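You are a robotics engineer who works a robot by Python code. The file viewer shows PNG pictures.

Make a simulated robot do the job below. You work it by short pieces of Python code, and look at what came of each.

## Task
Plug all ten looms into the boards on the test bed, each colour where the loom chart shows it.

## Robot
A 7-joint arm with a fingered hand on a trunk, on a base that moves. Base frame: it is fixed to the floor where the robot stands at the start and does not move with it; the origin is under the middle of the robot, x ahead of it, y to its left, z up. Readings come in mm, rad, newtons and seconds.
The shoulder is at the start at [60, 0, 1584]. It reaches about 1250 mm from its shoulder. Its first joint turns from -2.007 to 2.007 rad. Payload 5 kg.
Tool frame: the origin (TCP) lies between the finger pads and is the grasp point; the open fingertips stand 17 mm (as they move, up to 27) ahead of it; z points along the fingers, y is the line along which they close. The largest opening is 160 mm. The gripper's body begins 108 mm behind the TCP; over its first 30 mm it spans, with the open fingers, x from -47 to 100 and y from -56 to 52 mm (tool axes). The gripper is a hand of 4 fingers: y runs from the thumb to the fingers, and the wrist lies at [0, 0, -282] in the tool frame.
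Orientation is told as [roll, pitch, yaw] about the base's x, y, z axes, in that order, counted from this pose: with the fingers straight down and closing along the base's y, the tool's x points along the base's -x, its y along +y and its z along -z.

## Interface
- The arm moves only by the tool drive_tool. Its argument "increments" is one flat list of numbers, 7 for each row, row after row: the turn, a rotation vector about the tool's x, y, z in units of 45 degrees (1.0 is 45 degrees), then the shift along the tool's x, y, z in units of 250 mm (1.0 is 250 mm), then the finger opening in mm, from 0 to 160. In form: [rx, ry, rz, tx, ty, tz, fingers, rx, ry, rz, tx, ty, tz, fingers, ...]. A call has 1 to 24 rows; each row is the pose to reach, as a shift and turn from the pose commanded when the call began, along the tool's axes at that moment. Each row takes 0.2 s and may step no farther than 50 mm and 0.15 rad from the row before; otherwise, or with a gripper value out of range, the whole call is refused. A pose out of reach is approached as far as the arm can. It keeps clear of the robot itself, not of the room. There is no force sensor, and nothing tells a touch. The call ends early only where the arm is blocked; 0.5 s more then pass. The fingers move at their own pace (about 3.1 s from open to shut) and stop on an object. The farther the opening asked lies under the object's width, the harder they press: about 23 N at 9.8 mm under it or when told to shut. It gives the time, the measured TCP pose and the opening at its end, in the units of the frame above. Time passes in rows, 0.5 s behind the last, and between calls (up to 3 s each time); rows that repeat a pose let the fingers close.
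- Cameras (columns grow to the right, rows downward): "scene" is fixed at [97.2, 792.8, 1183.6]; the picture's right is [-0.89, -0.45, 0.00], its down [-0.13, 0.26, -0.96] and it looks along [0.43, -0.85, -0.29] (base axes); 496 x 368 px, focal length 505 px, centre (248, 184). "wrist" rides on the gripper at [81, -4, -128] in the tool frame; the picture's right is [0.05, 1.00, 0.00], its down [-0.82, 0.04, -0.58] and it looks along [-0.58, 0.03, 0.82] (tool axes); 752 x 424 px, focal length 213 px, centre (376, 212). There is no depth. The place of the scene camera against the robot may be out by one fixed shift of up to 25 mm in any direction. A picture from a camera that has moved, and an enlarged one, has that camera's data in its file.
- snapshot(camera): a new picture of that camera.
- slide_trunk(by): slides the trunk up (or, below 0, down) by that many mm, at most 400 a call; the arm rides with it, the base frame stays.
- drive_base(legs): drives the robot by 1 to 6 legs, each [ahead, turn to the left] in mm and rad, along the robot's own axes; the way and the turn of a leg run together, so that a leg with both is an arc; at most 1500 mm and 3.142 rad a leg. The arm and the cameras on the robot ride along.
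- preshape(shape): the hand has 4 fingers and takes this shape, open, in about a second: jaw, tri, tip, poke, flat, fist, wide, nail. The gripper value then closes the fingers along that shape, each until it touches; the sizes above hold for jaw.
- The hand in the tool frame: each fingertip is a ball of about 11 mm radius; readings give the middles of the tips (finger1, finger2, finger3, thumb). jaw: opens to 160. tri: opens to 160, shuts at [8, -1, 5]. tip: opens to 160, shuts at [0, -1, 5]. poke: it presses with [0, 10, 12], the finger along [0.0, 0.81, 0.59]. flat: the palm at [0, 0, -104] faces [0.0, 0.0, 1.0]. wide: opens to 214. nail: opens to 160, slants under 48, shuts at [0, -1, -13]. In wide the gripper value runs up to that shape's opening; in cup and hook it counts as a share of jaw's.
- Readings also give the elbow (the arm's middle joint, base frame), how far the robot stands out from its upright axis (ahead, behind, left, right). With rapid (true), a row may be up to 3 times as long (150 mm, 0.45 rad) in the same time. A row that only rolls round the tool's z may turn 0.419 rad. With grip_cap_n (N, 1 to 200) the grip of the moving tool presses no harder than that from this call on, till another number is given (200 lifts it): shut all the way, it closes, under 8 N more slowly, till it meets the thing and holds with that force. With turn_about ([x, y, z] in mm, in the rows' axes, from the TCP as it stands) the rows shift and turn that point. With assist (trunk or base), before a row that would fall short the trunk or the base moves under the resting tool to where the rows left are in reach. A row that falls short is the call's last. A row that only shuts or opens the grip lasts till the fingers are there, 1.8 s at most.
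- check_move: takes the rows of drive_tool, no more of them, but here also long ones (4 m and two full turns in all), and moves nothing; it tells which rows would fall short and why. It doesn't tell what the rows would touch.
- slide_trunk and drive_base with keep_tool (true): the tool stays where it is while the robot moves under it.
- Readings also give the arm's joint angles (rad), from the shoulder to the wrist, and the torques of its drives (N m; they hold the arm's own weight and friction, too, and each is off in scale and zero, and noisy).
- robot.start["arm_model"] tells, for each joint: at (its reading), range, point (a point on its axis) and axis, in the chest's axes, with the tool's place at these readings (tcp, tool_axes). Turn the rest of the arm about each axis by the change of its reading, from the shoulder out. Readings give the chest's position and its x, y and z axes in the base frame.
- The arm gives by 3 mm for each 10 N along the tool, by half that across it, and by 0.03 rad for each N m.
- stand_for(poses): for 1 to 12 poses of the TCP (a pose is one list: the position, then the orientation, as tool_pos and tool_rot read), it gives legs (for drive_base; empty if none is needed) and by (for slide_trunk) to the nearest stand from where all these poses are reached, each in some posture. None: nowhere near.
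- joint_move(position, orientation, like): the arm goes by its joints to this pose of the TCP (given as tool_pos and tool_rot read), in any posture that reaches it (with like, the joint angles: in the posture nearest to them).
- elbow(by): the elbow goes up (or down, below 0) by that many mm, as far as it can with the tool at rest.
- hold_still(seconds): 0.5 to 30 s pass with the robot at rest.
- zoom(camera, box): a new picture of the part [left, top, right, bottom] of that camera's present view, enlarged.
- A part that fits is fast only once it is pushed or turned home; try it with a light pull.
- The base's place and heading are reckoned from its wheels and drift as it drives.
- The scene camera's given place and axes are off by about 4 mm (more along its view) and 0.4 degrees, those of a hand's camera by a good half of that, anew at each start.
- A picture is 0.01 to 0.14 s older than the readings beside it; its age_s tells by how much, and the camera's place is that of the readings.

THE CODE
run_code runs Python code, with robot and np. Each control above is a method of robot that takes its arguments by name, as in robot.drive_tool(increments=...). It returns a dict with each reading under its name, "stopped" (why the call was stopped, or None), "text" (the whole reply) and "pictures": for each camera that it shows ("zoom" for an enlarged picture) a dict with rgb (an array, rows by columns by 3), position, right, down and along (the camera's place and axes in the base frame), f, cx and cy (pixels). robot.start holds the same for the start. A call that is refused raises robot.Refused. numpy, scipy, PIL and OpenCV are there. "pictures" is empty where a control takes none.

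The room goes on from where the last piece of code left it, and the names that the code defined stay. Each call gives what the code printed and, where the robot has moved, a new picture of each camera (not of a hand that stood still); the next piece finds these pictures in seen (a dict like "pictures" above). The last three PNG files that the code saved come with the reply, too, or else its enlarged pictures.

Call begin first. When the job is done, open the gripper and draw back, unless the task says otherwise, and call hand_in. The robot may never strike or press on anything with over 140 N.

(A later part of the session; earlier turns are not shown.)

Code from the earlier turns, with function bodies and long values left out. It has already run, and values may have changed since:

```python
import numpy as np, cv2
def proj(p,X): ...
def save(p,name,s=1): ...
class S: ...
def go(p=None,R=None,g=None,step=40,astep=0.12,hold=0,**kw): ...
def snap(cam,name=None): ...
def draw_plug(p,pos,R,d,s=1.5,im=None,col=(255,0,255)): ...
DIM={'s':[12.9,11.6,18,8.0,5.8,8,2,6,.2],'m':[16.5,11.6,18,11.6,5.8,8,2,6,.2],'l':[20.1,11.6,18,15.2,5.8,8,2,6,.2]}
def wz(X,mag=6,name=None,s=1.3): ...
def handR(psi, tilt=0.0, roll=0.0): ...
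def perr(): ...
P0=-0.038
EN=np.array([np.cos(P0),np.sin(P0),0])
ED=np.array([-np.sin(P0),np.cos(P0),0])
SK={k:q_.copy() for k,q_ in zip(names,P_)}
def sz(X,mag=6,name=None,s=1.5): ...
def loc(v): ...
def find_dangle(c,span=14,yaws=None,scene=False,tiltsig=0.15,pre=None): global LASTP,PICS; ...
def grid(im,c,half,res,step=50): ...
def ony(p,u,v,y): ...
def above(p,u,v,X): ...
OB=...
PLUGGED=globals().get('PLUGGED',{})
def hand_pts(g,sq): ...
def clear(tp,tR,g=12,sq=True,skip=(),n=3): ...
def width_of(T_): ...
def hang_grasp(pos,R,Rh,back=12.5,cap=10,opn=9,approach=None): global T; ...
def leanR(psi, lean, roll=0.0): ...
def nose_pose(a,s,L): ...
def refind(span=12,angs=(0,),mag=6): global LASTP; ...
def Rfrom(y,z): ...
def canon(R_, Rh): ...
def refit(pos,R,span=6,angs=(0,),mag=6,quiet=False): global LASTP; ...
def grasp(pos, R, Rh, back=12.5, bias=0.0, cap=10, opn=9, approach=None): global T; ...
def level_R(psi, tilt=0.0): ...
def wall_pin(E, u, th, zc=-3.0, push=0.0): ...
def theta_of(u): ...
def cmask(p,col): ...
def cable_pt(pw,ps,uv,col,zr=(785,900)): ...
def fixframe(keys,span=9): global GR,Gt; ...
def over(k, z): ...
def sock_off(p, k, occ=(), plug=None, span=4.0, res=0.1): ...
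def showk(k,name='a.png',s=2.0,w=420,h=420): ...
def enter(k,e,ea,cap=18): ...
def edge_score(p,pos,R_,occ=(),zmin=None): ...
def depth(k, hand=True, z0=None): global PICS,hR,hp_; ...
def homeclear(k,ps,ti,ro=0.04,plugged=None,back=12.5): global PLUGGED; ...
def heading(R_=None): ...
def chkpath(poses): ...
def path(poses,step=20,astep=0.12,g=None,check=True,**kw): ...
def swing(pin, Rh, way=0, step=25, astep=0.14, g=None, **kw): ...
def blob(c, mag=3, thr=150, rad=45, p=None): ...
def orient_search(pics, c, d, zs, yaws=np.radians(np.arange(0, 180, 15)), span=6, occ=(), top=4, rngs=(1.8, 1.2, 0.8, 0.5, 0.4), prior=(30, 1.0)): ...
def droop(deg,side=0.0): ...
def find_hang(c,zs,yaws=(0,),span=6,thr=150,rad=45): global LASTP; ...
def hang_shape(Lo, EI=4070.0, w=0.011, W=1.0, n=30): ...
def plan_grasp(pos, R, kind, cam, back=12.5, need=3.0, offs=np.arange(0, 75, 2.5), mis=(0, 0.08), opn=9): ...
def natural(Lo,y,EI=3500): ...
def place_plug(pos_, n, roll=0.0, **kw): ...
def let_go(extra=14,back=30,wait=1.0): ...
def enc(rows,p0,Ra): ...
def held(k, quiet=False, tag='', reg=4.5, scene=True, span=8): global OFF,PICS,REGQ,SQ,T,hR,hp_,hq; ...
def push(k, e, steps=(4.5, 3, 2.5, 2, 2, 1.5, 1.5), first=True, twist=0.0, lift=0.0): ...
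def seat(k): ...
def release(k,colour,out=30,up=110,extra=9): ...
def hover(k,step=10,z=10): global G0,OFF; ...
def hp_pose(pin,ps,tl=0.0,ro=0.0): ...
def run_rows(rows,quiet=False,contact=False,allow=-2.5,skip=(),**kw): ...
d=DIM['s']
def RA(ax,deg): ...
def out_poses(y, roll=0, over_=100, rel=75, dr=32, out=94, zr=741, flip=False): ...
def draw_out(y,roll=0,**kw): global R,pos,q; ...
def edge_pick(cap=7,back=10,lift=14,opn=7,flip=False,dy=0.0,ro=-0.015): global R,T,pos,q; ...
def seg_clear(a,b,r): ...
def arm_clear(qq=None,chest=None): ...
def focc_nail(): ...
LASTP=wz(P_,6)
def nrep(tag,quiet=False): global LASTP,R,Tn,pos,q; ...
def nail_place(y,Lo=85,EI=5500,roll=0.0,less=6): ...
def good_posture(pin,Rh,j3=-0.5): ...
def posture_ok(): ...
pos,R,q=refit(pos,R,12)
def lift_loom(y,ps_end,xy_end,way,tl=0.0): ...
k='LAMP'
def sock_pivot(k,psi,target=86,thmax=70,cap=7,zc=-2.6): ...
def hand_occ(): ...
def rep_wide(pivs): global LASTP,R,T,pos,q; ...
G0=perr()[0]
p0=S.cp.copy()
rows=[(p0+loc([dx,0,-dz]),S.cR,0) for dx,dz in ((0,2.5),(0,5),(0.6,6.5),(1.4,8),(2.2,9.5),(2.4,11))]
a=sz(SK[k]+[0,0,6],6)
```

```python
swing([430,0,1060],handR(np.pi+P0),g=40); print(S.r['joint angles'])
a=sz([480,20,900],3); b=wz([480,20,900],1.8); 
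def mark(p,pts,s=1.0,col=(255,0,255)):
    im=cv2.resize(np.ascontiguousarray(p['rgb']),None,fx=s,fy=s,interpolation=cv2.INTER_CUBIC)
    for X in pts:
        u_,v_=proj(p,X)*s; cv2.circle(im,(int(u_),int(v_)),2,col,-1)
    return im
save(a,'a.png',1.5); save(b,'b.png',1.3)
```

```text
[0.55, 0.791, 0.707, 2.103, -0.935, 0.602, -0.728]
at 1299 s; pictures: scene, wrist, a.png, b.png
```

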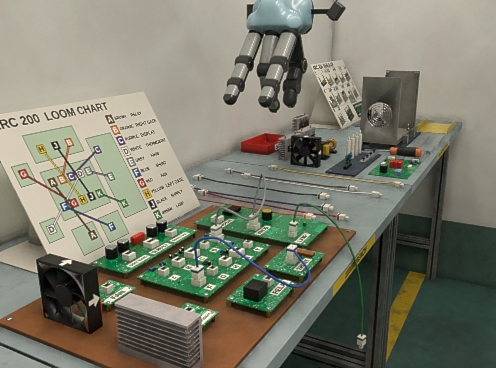

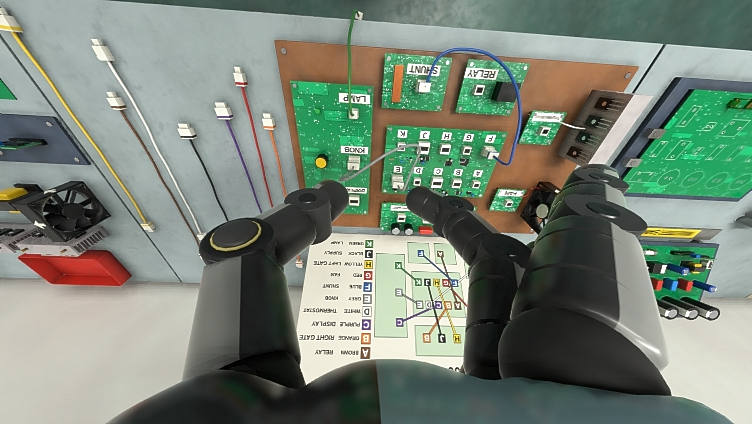

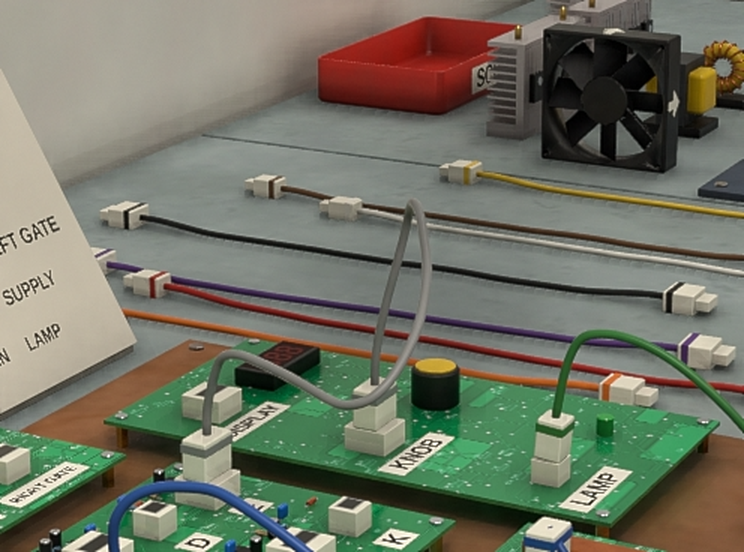

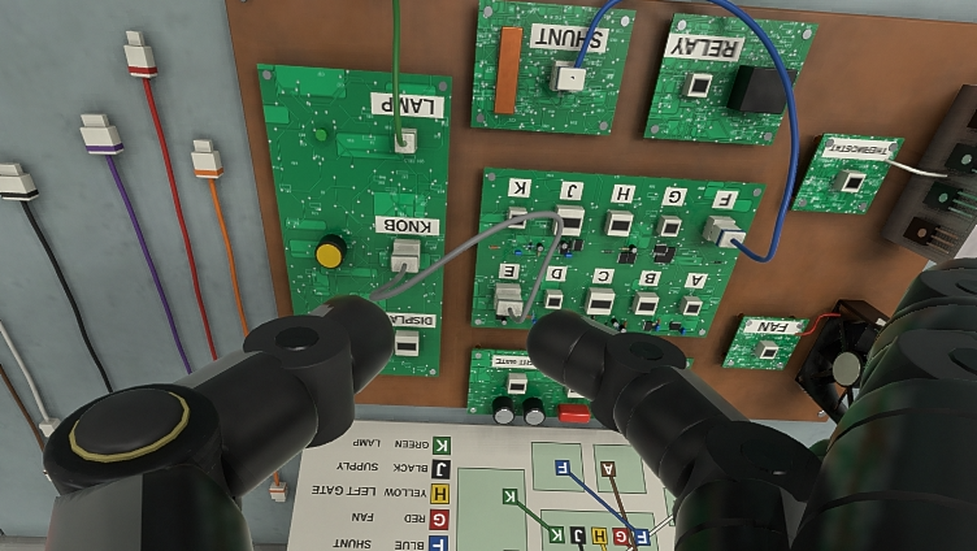

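```python
import glob, os
fs=sorted(glob.glob('/workdir/runs/start0/h*.py'),key=lambda s:(len(s),s))
print([(os.path.basename(f),os.path.getsize(f)) for f in fs])
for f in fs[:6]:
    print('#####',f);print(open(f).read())
```

```text
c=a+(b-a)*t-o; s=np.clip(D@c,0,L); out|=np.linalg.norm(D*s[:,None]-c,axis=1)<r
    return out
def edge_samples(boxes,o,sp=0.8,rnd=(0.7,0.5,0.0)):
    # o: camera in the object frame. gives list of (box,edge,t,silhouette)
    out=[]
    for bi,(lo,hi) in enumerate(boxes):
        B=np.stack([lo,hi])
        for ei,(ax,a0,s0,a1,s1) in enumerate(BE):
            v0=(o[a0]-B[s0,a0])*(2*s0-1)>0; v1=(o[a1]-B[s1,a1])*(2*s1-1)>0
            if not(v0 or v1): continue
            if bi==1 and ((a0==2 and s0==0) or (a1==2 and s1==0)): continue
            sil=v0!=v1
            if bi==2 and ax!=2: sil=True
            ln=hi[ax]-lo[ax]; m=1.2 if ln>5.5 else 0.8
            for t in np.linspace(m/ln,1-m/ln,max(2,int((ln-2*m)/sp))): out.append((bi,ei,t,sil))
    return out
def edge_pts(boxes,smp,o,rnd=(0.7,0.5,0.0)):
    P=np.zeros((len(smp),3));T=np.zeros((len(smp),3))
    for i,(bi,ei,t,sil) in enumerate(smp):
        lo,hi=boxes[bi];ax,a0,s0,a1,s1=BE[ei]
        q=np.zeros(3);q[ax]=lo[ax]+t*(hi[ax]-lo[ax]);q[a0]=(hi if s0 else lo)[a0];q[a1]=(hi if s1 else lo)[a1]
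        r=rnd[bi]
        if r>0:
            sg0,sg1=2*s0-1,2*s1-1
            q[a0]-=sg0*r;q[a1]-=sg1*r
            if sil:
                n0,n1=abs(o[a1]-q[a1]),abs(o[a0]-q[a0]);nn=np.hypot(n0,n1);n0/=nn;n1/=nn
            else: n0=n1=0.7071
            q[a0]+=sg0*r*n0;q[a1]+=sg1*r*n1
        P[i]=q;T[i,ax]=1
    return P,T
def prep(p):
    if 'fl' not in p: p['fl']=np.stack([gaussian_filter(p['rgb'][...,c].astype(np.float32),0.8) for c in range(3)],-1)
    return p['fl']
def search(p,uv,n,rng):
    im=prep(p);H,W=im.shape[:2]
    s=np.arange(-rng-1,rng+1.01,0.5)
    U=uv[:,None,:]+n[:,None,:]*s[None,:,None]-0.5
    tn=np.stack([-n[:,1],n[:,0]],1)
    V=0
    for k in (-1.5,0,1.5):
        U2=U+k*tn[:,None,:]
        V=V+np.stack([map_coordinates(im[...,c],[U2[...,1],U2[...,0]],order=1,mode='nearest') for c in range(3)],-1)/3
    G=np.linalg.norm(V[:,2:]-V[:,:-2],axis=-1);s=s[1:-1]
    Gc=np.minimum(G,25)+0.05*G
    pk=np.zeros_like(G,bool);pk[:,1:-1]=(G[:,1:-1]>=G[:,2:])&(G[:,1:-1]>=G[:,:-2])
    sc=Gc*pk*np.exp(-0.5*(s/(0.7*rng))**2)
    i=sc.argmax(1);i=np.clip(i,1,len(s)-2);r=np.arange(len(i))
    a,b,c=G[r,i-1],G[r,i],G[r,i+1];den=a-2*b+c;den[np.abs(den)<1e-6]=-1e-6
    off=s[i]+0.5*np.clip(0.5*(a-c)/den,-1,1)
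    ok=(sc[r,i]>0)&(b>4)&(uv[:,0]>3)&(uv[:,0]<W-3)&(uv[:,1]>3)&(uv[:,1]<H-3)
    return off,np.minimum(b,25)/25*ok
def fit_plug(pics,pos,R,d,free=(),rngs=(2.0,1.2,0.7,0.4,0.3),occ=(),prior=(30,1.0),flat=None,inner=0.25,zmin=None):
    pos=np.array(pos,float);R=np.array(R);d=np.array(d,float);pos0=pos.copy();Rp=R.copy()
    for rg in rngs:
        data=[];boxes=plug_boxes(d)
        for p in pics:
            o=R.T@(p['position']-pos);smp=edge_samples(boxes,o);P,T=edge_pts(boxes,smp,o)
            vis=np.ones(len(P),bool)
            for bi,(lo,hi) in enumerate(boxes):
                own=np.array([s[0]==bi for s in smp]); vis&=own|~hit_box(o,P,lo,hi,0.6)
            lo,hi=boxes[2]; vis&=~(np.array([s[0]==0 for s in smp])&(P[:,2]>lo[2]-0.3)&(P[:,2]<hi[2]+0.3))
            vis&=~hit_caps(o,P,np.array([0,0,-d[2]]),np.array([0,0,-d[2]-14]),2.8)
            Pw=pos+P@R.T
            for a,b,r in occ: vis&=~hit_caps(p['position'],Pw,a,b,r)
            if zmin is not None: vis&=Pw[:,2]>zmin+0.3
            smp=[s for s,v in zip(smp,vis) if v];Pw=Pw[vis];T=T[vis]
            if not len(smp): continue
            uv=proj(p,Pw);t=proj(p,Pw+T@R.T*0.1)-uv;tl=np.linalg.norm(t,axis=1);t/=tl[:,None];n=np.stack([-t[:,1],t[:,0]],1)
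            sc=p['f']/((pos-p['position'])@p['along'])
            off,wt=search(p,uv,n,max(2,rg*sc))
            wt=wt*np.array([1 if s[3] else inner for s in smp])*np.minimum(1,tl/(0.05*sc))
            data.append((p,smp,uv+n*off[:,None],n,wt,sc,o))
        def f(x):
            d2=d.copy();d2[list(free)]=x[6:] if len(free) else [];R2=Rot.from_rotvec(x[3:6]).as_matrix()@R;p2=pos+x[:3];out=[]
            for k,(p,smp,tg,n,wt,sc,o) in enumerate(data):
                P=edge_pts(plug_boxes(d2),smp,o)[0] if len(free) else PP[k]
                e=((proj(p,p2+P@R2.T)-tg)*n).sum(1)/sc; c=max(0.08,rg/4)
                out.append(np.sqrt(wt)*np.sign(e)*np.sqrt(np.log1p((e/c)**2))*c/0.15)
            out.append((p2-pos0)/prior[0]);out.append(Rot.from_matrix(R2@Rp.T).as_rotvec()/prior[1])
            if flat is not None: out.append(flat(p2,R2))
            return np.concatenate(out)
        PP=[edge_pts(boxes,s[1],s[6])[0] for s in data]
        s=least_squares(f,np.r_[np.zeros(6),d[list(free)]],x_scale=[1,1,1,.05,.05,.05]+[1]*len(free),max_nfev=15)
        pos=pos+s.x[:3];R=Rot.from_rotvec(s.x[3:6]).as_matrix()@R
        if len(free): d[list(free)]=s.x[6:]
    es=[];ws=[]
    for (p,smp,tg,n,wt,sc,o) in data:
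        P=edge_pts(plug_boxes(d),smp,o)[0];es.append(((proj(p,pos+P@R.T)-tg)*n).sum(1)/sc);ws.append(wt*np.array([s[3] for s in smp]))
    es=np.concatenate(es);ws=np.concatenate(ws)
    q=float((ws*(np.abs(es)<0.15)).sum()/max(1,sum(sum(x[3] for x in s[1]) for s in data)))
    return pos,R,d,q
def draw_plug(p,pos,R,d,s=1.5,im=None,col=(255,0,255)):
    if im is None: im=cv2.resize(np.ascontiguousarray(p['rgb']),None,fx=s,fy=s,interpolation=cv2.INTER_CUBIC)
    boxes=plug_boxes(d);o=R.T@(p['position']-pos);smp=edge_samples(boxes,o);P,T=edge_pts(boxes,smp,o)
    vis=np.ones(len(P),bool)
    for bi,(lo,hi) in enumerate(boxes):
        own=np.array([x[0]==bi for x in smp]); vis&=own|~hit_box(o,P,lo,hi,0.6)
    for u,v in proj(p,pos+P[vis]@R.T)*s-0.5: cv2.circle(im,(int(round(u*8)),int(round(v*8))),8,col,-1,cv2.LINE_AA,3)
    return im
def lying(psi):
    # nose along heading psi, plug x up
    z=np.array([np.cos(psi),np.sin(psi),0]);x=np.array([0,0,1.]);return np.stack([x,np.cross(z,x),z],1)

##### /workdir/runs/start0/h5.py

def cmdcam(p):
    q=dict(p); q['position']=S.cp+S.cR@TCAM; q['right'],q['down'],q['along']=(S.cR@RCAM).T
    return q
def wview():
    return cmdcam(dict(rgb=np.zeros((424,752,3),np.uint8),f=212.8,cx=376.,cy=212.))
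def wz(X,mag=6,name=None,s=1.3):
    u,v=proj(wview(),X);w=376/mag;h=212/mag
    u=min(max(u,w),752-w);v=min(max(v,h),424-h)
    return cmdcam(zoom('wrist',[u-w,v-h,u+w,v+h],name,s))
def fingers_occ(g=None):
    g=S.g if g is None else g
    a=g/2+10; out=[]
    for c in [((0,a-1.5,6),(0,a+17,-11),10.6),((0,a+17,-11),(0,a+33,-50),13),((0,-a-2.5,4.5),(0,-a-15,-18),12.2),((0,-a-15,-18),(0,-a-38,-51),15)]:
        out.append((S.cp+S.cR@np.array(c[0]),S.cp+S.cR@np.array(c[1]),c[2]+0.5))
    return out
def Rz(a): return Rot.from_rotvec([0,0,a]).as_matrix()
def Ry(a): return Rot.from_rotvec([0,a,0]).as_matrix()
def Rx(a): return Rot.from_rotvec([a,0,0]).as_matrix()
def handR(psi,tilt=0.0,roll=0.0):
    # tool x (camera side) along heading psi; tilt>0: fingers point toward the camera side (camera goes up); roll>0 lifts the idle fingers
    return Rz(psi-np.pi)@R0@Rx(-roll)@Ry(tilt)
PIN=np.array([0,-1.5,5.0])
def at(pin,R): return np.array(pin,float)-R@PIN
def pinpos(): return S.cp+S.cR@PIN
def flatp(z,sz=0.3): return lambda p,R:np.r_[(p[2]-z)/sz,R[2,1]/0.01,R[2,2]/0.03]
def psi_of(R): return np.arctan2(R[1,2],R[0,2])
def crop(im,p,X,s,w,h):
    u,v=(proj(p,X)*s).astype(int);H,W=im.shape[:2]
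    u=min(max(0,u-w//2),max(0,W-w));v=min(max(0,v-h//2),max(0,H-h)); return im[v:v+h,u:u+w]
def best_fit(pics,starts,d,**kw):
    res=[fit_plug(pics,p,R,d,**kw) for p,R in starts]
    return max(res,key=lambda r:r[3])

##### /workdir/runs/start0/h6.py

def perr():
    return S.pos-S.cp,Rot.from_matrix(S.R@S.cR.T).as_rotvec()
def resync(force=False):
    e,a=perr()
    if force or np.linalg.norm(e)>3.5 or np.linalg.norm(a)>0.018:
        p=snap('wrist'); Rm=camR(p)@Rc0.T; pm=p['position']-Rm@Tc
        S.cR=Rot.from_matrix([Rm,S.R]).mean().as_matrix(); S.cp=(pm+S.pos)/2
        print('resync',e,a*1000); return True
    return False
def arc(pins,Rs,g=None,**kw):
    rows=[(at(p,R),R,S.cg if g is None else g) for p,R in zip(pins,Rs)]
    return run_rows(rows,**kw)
at 1299 s; pictures: none, as the robot has not moved
```

```python
import inspect,re
def src(n):
    last=None
    for f in fs:
        t=open(f).read()
        for m in re.finditer(r'(?m)^def %s\(.*(?:\n(?:[ \t].*|))*'%n,t): last=(os.path.basename(f),m.group(0).rstrip())
    return '#%s\n%s'%last if last else '#?? '+n
for n in ['run_rows','go','gosafe','path','chkpath','swing','jmove','good_posture','hp_pose','leanR','Rfrom']: print(src(n))
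```

```text
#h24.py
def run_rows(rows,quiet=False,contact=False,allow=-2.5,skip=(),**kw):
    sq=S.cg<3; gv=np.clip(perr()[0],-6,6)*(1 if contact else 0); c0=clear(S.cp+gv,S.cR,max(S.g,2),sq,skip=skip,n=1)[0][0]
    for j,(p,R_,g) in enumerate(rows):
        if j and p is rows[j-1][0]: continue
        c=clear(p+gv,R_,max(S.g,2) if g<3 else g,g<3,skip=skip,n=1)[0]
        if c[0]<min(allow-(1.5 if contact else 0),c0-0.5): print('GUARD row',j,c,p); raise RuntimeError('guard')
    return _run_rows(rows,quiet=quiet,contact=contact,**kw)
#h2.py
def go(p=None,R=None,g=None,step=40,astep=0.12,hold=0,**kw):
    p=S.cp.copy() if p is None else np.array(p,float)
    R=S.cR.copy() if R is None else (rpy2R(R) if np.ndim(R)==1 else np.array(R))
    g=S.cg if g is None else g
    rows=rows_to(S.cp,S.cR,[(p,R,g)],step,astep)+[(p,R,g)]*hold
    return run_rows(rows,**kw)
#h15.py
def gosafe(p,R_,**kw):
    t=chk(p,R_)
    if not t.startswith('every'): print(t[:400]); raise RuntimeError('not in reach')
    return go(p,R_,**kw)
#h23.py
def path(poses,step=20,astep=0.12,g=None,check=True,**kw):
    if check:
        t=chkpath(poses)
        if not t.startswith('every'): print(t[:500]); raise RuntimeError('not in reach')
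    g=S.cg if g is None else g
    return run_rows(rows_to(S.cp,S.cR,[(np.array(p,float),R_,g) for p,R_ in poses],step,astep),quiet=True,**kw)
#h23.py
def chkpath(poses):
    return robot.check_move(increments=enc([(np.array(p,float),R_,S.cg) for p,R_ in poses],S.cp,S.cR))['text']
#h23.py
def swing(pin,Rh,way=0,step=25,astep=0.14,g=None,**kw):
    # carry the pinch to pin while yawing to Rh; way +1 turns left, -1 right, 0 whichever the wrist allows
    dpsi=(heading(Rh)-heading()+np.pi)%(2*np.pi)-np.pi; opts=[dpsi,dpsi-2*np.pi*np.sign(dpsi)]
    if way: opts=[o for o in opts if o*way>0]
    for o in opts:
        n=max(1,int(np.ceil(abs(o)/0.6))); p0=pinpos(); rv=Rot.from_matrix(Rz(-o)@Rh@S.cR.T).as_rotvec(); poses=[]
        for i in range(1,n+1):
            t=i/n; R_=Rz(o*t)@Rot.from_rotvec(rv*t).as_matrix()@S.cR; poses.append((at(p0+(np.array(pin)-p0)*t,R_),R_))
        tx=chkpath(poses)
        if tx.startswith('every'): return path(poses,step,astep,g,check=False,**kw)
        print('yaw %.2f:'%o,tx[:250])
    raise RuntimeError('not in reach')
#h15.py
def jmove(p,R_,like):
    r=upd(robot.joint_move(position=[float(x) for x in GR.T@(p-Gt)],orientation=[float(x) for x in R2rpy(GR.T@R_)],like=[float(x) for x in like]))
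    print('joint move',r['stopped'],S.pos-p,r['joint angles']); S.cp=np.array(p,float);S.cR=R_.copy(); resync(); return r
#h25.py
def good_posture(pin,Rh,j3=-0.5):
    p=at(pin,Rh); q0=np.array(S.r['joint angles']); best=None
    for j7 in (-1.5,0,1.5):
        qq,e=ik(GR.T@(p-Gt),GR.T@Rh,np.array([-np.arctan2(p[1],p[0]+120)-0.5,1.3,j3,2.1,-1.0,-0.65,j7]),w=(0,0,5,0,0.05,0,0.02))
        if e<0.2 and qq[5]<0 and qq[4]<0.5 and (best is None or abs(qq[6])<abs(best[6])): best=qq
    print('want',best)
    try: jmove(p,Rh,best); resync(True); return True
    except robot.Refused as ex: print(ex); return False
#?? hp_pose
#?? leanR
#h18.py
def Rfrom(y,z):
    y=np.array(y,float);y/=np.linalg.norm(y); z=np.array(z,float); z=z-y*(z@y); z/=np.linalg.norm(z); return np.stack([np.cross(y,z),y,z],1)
at 1299 s; pictures: none, as the robot has not moved
```

```python
for n in ['find_hang','refit','rep','plan_grasp','grasp','natural','place_plug','let_go','lift_loom','droop']: print(src(n))
```

```text
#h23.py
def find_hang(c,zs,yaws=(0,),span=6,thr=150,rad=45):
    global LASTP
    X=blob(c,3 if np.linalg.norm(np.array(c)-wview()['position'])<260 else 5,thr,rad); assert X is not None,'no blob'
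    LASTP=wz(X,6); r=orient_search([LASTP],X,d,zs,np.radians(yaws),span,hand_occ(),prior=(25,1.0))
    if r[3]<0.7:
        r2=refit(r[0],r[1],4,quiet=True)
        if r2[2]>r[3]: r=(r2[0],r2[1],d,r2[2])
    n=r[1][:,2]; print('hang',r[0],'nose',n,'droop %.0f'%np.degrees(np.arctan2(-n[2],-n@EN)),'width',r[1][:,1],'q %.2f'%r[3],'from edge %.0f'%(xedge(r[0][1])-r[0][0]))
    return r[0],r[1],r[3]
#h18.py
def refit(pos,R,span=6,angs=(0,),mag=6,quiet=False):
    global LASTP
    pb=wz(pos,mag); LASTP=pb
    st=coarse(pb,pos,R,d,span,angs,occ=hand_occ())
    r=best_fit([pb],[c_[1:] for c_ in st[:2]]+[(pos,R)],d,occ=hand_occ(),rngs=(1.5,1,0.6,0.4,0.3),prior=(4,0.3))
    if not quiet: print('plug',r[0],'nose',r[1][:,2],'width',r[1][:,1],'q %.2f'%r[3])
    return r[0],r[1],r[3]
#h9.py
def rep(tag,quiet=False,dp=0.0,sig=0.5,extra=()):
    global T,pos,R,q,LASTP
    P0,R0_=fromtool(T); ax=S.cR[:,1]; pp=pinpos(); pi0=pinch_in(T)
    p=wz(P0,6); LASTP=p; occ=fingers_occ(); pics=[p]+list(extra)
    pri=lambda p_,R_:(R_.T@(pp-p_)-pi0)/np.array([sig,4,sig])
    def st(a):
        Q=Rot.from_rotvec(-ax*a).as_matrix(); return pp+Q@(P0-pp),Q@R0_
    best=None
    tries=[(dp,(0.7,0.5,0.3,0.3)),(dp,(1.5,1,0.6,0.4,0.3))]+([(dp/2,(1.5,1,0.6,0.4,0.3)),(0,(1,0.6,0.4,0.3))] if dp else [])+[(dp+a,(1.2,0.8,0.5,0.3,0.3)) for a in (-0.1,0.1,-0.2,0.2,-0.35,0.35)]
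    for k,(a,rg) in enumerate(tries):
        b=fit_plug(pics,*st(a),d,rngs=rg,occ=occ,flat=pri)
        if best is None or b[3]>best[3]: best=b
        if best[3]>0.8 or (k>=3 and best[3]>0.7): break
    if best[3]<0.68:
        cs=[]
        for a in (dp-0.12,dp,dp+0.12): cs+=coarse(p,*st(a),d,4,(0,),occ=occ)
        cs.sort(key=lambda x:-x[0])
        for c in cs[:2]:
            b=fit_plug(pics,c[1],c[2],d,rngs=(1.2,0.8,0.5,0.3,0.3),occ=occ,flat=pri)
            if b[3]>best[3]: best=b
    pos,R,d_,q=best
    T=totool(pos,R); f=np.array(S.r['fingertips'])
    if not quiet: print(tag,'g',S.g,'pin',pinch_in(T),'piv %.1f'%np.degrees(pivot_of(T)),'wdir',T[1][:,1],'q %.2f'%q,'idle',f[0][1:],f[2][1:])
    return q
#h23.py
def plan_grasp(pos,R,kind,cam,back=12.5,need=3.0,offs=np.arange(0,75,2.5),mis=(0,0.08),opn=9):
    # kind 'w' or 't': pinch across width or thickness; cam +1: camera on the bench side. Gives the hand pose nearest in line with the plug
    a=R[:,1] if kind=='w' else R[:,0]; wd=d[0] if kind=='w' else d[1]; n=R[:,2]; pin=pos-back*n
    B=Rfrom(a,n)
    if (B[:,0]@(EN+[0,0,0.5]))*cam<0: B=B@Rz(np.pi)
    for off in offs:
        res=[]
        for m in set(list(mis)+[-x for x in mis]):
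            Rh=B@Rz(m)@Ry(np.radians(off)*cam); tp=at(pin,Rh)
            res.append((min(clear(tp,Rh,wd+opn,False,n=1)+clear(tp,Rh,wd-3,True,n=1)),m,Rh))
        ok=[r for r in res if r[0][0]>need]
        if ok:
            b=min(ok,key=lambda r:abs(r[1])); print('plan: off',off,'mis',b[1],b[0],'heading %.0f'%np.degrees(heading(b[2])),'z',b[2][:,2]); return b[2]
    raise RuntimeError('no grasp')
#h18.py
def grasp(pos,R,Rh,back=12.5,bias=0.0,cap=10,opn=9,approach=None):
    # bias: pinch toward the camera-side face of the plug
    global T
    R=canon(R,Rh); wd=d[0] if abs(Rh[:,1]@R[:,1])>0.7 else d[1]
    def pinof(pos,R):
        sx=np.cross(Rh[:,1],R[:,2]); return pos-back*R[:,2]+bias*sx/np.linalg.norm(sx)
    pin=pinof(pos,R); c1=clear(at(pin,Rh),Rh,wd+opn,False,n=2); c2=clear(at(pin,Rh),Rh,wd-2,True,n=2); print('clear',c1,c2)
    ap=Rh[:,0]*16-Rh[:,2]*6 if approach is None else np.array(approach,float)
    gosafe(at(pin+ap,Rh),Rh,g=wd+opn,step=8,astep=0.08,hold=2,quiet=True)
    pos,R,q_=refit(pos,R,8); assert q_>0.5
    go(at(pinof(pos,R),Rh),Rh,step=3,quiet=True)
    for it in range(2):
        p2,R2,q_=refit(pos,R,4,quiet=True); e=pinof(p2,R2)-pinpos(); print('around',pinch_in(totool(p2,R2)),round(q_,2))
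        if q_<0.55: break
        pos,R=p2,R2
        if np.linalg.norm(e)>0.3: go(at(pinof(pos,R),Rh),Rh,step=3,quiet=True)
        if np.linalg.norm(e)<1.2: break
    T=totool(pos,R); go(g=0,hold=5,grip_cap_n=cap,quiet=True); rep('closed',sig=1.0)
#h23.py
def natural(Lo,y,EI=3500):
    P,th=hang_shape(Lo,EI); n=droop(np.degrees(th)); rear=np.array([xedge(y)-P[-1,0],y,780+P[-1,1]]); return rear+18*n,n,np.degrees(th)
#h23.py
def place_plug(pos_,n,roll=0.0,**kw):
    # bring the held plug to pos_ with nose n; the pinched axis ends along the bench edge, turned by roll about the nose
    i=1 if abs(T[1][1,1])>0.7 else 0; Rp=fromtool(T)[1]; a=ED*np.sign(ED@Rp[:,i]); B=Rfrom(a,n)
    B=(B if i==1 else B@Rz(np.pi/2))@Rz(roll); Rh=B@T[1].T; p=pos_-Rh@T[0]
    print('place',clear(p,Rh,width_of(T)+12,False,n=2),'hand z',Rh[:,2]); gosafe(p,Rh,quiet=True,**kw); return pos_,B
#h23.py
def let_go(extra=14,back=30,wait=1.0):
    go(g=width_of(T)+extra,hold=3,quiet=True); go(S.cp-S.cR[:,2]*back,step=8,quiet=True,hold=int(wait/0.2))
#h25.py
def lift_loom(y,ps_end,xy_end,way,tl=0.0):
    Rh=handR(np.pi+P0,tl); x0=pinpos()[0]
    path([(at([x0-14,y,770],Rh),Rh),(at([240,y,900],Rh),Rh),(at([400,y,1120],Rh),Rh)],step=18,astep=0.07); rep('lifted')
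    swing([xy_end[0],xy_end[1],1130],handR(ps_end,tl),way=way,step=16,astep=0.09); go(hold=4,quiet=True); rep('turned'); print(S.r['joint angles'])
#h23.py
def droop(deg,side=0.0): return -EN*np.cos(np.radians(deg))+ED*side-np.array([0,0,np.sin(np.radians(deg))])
at 1299 s; pictures: none, as the robot has not moved
```

```python
for n in ['over','align','hover','enter','push','seat','release','held','depth','sock_off']: print(src(n))
```

```text
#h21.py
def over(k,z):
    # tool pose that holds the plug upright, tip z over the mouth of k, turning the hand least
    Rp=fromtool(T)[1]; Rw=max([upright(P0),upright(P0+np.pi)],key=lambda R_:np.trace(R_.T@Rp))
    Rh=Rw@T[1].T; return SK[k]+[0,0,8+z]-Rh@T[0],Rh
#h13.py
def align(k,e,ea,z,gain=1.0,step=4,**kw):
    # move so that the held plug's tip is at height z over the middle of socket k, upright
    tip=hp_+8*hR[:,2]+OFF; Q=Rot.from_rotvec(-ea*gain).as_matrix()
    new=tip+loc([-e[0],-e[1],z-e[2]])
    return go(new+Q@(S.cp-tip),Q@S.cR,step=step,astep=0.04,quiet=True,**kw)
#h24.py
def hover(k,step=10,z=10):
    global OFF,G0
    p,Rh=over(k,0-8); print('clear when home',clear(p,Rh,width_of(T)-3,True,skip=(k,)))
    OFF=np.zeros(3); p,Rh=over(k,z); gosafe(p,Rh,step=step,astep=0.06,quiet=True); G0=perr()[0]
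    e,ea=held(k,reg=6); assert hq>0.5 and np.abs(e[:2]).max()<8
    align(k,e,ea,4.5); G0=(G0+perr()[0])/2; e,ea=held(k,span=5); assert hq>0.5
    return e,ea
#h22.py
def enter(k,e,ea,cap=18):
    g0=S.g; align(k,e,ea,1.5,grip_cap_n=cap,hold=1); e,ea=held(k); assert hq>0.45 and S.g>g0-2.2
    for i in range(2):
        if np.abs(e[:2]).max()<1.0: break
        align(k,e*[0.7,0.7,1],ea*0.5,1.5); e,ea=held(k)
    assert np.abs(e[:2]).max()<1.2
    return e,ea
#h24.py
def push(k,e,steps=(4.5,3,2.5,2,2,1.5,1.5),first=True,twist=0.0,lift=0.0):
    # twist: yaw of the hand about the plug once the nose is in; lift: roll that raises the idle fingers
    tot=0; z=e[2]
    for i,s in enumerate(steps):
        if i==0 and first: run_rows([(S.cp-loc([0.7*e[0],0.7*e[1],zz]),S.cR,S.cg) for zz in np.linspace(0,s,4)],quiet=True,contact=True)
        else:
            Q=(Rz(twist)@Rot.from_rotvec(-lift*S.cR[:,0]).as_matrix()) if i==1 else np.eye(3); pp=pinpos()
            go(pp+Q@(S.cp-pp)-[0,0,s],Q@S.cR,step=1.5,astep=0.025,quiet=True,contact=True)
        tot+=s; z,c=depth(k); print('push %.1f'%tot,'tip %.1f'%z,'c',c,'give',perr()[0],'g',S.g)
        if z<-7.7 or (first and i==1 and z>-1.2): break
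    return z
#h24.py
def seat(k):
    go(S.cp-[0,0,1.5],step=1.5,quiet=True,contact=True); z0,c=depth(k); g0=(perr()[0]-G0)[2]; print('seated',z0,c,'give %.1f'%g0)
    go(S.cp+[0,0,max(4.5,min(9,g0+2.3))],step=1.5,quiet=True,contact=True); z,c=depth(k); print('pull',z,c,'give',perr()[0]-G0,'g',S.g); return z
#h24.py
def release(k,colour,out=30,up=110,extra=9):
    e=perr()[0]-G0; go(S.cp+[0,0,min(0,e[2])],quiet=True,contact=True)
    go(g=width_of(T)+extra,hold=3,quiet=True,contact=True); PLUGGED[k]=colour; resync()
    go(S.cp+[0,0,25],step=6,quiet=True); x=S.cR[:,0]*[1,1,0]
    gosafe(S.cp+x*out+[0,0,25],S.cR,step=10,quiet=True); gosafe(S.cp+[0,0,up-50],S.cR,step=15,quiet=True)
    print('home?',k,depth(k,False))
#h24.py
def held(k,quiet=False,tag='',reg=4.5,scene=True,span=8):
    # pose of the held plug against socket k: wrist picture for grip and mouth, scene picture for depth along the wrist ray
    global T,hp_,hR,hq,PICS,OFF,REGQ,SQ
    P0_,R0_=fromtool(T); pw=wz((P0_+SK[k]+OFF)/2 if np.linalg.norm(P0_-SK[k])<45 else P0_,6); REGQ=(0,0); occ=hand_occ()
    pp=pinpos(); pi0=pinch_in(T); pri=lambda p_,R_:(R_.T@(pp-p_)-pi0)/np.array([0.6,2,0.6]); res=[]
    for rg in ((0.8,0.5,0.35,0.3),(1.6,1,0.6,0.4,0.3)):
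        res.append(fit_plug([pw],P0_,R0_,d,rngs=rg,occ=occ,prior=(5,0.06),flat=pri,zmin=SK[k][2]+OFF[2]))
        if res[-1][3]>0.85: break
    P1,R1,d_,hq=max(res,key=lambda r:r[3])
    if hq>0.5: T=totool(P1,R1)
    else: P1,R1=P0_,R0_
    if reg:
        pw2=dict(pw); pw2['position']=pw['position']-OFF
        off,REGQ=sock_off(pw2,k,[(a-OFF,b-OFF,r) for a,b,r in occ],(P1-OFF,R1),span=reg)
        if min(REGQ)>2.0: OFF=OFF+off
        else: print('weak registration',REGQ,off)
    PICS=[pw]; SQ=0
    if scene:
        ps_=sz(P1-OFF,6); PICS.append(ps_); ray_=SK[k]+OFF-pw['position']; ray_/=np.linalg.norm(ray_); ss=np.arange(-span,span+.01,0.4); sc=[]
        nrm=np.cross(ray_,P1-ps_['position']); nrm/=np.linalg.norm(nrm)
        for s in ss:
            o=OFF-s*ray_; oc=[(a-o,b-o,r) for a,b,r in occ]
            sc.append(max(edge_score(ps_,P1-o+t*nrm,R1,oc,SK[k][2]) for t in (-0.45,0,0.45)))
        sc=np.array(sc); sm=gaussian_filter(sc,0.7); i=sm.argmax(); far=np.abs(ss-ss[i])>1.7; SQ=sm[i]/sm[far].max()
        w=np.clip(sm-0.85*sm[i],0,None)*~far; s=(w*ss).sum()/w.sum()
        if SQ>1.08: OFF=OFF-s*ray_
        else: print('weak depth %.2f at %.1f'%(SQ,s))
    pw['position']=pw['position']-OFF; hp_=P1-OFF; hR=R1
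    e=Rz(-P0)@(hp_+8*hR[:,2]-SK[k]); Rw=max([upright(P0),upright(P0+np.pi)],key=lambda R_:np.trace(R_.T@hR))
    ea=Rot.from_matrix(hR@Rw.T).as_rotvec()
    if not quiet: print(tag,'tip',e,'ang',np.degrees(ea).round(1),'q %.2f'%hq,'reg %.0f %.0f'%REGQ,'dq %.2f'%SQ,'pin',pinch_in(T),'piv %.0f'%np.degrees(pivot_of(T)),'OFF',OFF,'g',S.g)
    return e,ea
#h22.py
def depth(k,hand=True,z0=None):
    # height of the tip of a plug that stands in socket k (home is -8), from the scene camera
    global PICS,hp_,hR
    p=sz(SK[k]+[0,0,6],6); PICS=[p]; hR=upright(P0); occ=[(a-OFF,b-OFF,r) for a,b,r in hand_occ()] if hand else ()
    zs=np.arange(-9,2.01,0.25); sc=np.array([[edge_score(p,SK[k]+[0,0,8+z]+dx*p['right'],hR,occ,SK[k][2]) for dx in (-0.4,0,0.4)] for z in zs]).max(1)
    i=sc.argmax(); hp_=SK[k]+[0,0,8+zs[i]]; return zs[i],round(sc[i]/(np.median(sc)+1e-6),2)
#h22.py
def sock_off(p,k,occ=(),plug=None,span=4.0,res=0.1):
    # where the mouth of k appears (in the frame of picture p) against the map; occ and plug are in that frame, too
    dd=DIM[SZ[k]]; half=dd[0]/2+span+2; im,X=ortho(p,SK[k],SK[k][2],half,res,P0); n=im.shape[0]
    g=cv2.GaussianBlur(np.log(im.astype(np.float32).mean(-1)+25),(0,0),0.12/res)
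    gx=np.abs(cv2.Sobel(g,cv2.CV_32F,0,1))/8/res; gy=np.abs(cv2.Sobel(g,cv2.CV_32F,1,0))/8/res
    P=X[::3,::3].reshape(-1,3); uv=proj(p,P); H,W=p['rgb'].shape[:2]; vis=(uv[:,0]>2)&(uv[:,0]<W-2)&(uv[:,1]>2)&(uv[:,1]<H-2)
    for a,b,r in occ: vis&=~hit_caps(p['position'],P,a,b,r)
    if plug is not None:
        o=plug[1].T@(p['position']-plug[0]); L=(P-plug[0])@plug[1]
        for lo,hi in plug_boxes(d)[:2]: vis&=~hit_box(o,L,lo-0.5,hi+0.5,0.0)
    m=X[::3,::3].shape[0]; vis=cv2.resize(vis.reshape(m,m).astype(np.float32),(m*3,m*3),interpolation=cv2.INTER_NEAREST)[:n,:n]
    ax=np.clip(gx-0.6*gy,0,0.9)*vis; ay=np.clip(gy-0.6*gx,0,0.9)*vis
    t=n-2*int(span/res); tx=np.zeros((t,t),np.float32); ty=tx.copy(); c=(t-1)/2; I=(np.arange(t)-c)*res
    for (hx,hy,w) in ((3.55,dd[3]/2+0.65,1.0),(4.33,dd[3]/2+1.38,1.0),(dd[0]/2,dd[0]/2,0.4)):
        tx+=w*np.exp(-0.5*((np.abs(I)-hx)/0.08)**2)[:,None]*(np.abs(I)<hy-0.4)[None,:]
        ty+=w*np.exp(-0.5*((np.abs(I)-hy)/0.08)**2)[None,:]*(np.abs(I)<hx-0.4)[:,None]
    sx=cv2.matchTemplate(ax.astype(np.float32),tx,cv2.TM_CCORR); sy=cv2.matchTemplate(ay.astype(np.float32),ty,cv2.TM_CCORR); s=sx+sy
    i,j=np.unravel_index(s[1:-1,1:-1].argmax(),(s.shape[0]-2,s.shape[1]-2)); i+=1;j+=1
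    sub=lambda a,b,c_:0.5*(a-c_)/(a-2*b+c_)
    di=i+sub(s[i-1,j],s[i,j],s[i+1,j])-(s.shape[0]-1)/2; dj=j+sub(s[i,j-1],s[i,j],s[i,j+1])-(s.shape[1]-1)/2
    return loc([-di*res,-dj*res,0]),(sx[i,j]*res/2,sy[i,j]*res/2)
at 1299 s; pictures: none, as the robot has not moved
```

```python
for n in ['clear','homeclear','level_R','Tn','nrep','focc_nail','nail_place','find_flat','out_poses','cable_pt','show','showk','sz','fixframe']: print(src(n))
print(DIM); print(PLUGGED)
```

```text
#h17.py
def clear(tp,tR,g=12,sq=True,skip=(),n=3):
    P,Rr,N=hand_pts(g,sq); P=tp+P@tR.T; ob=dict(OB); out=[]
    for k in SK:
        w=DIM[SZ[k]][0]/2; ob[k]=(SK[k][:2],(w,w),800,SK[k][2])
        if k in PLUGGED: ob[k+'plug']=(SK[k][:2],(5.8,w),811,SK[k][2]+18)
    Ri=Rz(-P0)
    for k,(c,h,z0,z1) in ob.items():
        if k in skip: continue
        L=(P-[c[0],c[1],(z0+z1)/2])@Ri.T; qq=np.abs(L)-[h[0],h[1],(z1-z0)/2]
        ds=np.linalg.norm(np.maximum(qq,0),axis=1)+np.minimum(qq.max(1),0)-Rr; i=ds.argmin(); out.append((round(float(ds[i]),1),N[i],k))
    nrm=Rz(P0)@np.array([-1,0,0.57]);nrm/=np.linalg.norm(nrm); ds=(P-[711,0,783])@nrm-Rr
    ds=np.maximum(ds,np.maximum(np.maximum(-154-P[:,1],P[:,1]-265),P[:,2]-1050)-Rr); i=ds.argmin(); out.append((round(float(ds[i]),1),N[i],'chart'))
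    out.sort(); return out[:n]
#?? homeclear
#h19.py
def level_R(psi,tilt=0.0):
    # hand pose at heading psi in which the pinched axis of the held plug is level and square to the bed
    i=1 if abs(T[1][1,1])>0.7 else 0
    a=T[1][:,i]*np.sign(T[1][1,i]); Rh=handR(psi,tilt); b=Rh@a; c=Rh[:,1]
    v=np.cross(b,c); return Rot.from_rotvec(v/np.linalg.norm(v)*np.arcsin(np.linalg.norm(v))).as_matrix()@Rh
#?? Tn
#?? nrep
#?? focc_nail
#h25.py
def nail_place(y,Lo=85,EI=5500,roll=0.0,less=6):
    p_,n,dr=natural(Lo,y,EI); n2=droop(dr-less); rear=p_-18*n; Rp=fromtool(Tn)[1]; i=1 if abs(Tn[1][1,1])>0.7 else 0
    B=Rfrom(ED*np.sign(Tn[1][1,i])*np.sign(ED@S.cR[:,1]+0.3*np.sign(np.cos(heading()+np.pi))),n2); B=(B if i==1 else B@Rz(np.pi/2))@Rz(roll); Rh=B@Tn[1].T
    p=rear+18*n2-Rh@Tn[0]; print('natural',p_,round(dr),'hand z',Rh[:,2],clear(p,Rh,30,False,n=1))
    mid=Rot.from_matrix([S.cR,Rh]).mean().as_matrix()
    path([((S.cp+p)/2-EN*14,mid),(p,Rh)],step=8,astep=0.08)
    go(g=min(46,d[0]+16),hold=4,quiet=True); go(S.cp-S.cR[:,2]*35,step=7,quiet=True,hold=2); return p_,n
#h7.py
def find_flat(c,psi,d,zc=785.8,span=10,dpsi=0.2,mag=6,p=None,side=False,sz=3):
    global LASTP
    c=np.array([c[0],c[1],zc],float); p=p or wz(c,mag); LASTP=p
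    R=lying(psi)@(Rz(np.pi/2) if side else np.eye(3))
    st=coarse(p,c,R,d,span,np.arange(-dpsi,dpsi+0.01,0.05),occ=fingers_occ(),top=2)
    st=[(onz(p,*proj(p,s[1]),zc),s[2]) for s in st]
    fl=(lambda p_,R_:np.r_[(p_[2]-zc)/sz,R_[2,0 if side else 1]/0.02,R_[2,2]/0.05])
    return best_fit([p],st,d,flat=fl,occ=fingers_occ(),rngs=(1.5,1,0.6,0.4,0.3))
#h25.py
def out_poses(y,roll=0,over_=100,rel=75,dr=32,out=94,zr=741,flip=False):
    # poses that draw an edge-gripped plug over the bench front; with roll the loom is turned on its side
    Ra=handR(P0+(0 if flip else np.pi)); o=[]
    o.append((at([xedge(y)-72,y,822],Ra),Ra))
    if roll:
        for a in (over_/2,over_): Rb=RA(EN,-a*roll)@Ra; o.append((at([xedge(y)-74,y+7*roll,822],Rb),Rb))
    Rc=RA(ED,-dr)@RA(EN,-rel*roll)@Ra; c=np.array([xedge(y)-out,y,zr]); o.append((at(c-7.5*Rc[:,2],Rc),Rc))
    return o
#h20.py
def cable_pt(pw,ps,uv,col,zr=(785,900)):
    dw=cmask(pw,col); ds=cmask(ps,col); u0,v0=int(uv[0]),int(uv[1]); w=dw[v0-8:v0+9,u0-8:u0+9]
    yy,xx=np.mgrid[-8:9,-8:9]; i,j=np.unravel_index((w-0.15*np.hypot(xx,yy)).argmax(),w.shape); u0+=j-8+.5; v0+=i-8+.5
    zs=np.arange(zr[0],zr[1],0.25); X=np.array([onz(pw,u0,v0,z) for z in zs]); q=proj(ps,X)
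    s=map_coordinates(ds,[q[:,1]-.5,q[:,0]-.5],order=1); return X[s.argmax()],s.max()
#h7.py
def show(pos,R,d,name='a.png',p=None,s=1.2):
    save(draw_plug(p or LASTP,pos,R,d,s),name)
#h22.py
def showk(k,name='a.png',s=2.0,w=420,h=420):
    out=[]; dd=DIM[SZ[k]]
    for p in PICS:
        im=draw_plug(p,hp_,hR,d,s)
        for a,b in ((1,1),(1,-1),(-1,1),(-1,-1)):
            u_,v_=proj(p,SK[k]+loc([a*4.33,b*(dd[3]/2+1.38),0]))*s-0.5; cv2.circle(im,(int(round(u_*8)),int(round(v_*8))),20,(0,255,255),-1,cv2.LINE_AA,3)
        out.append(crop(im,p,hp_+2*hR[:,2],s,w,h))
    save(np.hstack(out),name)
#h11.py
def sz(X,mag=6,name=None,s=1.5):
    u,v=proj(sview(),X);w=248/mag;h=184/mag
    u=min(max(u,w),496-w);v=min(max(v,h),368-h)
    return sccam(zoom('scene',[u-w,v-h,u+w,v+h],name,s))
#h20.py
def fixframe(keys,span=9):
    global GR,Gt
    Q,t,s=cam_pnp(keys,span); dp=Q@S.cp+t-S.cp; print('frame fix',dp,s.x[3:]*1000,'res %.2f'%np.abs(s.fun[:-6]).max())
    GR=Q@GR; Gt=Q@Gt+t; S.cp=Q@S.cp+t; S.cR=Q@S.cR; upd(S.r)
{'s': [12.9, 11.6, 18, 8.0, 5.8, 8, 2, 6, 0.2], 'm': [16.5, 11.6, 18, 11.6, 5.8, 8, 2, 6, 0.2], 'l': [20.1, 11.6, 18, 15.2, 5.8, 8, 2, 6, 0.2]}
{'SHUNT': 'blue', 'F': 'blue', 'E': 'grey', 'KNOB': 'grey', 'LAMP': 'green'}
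at 1299 s; pictures: none, as the robot has not moved
```

```python
import dis
for n in ['hp_pose','leanR','homeclear','nrep','focc_nail','RA','hand_pts','hand_occ','arm_clear','_run_rows','upd','blob','pivot_of','pinch_in','width_of','canon','hang_shape','snap','zoom','save','ray','tri','onz','cmask','heading']:
    s=src(n)
    if s.startswith('#??'):
        try: s=inspect.getsource(globals()[n])
        except Exception as e: s+=' '+str(inspect.signature(globals()[n]))+' '+str(globals()[n].__code__.co_names)+str(globals()[n].__code__.co_consts)
    print(s)
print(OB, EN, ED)
p=snap('scene'); save(cv2.resize(p['rgb'],None,fx=2.4,fy=2.4,interpolation=cv2.INTER_CUBIC),'a.png')
```

```text
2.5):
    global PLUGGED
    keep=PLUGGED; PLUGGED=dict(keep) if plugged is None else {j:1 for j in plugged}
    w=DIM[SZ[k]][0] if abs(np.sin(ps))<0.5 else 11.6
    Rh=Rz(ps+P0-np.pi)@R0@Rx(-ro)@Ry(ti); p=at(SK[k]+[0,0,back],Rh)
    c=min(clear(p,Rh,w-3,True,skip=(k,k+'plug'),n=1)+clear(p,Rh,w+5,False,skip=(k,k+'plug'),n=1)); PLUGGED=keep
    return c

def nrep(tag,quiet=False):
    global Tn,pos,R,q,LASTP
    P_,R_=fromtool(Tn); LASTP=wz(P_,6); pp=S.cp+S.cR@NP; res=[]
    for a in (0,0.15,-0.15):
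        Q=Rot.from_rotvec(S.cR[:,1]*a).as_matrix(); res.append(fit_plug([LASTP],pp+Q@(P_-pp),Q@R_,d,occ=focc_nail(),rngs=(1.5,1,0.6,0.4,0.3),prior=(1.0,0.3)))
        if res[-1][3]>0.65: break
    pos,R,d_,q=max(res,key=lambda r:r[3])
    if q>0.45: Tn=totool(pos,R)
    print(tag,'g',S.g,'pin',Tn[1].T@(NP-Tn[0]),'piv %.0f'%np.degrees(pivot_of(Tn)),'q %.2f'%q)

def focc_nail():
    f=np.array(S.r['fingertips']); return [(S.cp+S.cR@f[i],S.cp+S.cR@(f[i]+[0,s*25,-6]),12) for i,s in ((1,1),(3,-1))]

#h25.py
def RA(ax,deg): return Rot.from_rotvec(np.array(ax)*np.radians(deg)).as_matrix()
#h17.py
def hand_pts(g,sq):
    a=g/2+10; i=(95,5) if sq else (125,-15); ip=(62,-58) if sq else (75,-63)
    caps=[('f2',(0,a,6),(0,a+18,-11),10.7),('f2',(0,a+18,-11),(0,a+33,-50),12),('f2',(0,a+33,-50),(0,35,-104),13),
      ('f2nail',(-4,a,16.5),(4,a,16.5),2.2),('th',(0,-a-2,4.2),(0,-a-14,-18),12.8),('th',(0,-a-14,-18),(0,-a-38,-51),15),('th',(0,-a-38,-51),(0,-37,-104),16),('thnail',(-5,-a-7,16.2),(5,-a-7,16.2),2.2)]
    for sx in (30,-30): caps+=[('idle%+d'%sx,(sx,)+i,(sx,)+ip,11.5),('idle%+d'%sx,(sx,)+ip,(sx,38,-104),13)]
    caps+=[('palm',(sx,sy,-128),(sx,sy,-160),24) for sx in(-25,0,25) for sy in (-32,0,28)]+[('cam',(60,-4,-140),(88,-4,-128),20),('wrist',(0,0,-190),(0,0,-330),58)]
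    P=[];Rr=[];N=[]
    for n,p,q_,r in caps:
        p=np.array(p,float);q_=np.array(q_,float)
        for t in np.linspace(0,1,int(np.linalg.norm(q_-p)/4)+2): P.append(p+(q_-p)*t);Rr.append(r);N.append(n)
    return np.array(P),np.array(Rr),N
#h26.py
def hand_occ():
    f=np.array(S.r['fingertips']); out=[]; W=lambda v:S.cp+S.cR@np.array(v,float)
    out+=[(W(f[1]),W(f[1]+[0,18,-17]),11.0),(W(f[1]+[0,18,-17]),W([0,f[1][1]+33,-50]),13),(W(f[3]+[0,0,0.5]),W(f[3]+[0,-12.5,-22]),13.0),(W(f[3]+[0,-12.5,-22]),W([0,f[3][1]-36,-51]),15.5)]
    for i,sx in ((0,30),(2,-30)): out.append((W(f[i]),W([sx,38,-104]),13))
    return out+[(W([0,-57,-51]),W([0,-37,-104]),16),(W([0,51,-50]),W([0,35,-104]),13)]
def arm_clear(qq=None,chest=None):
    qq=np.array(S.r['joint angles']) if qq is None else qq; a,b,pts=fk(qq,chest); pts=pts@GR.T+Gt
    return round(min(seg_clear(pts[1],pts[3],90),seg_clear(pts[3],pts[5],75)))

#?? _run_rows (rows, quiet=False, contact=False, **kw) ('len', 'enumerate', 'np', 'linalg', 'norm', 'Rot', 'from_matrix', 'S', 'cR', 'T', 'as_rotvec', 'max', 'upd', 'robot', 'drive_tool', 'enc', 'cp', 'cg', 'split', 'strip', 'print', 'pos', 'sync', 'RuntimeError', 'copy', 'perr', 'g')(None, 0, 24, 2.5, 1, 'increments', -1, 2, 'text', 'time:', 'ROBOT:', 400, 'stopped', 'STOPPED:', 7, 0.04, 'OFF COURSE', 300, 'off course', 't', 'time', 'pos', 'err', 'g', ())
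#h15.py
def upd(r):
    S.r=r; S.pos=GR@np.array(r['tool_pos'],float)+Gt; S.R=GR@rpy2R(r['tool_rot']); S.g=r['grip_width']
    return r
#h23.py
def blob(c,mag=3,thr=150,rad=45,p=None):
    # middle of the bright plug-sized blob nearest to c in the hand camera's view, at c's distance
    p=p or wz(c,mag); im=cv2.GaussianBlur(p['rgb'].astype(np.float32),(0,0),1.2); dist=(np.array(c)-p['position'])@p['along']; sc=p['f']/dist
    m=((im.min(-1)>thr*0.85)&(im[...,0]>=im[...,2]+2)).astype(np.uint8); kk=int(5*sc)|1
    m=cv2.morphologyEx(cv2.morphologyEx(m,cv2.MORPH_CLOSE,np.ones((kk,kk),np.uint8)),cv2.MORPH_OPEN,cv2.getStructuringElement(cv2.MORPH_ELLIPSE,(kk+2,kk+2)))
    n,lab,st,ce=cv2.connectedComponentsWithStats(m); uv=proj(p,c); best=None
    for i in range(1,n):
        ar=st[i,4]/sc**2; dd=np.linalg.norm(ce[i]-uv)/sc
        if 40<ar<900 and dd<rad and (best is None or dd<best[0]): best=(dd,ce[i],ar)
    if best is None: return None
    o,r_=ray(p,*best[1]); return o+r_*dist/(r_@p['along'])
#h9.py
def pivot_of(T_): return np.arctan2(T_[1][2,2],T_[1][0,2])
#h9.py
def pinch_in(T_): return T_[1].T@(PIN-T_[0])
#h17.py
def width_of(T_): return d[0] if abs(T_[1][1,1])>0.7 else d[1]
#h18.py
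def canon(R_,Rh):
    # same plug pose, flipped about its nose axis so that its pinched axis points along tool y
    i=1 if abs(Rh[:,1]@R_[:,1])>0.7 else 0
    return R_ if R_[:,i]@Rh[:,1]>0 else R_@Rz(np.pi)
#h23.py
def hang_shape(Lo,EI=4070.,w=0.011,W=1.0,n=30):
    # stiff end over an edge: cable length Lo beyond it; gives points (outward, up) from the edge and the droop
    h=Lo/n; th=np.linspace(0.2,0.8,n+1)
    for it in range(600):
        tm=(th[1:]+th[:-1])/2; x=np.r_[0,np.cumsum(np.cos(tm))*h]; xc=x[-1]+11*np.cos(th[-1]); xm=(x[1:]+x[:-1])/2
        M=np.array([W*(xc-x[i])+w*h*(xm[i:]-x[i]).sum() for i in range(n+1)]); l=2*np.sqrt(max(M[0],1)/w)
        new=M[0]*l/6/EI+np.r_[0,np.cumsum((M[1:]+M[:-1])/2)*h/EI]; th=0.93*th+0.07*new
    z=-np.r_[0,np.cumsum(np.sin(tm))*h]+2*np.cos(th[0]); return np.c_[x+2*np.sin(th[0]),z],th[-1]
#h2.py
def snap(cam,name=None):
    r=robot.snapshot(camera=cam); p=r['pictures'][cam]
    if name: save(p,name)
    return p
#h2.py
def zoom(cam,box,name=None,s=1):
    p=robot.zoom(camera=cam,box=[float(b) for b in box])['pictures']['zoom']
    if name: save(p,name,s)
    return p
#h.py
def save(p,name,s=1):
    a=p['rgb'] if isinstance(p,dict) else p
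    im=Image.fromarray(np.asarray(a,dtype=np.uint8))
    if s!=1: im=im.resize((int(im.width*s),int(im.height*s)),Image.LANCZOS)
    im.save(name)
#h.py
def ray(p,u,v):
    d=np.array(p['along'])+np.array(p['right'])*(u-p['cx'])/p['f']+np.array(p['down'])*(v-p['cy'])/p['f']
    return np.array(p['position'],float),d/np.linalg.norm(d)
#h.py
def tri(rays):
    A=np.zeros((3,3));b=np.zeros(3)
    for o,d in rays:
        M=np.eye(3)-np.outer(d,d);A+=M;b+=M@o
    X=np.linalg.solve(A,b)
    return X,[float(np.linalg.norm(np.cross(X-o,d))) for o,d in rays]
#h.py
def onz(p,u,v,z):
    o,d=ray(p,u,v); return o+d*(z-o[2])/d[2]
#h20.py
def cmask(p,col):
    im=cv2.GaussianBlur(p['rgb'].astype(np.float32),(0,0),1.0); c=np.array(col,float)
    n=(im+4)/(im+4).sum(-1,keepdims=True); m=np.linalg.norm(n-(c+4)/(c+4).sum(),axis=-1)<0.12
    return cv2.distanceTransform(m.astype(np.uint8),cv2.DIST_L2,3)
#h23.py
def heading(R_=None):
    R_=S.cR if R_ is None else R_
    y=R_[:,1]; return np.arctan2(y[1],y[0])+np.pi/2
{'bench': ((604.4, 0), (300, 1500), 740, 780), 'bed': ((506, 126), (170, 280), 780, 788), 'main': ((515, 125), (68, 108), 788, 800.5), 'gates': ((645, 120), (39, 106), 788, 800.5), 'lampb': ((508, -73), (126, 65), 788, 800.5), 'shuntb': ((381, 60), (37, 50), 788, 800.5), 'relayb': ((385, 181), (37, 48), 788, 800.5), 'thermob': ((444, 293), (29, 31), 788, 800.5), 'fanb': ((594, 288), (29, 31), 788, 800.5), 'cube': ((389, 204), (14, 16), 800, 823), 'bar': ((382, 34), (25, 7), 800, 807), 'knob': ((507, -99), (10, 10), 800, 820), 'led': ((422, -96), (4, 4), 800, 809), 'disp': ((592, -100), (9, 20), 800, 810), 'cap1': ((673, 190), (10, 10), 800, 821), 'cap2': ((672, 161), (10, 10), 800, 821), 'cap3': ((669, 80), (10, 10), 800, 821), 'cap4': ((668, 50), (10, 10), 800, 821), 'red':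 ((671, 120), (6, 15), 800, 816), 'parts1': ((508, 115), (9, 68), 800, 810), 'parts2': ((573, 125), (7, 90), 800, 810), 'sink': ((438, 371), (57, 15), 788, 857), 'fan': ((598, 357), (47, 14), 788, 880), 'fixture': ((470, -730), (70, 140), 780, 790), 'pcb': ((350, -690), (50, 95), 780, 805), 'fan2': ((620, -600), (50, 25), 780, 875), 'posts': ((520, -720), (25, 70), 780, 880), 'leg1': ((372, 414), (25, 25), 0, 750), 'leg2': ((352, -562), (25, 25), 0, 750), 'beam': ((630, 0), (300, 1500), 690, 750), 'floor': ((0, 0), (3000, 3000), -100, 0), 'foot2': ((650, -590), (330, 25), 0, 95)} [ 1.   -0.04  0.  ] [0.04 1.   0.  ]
at 1299 s; pictures: a.png
```

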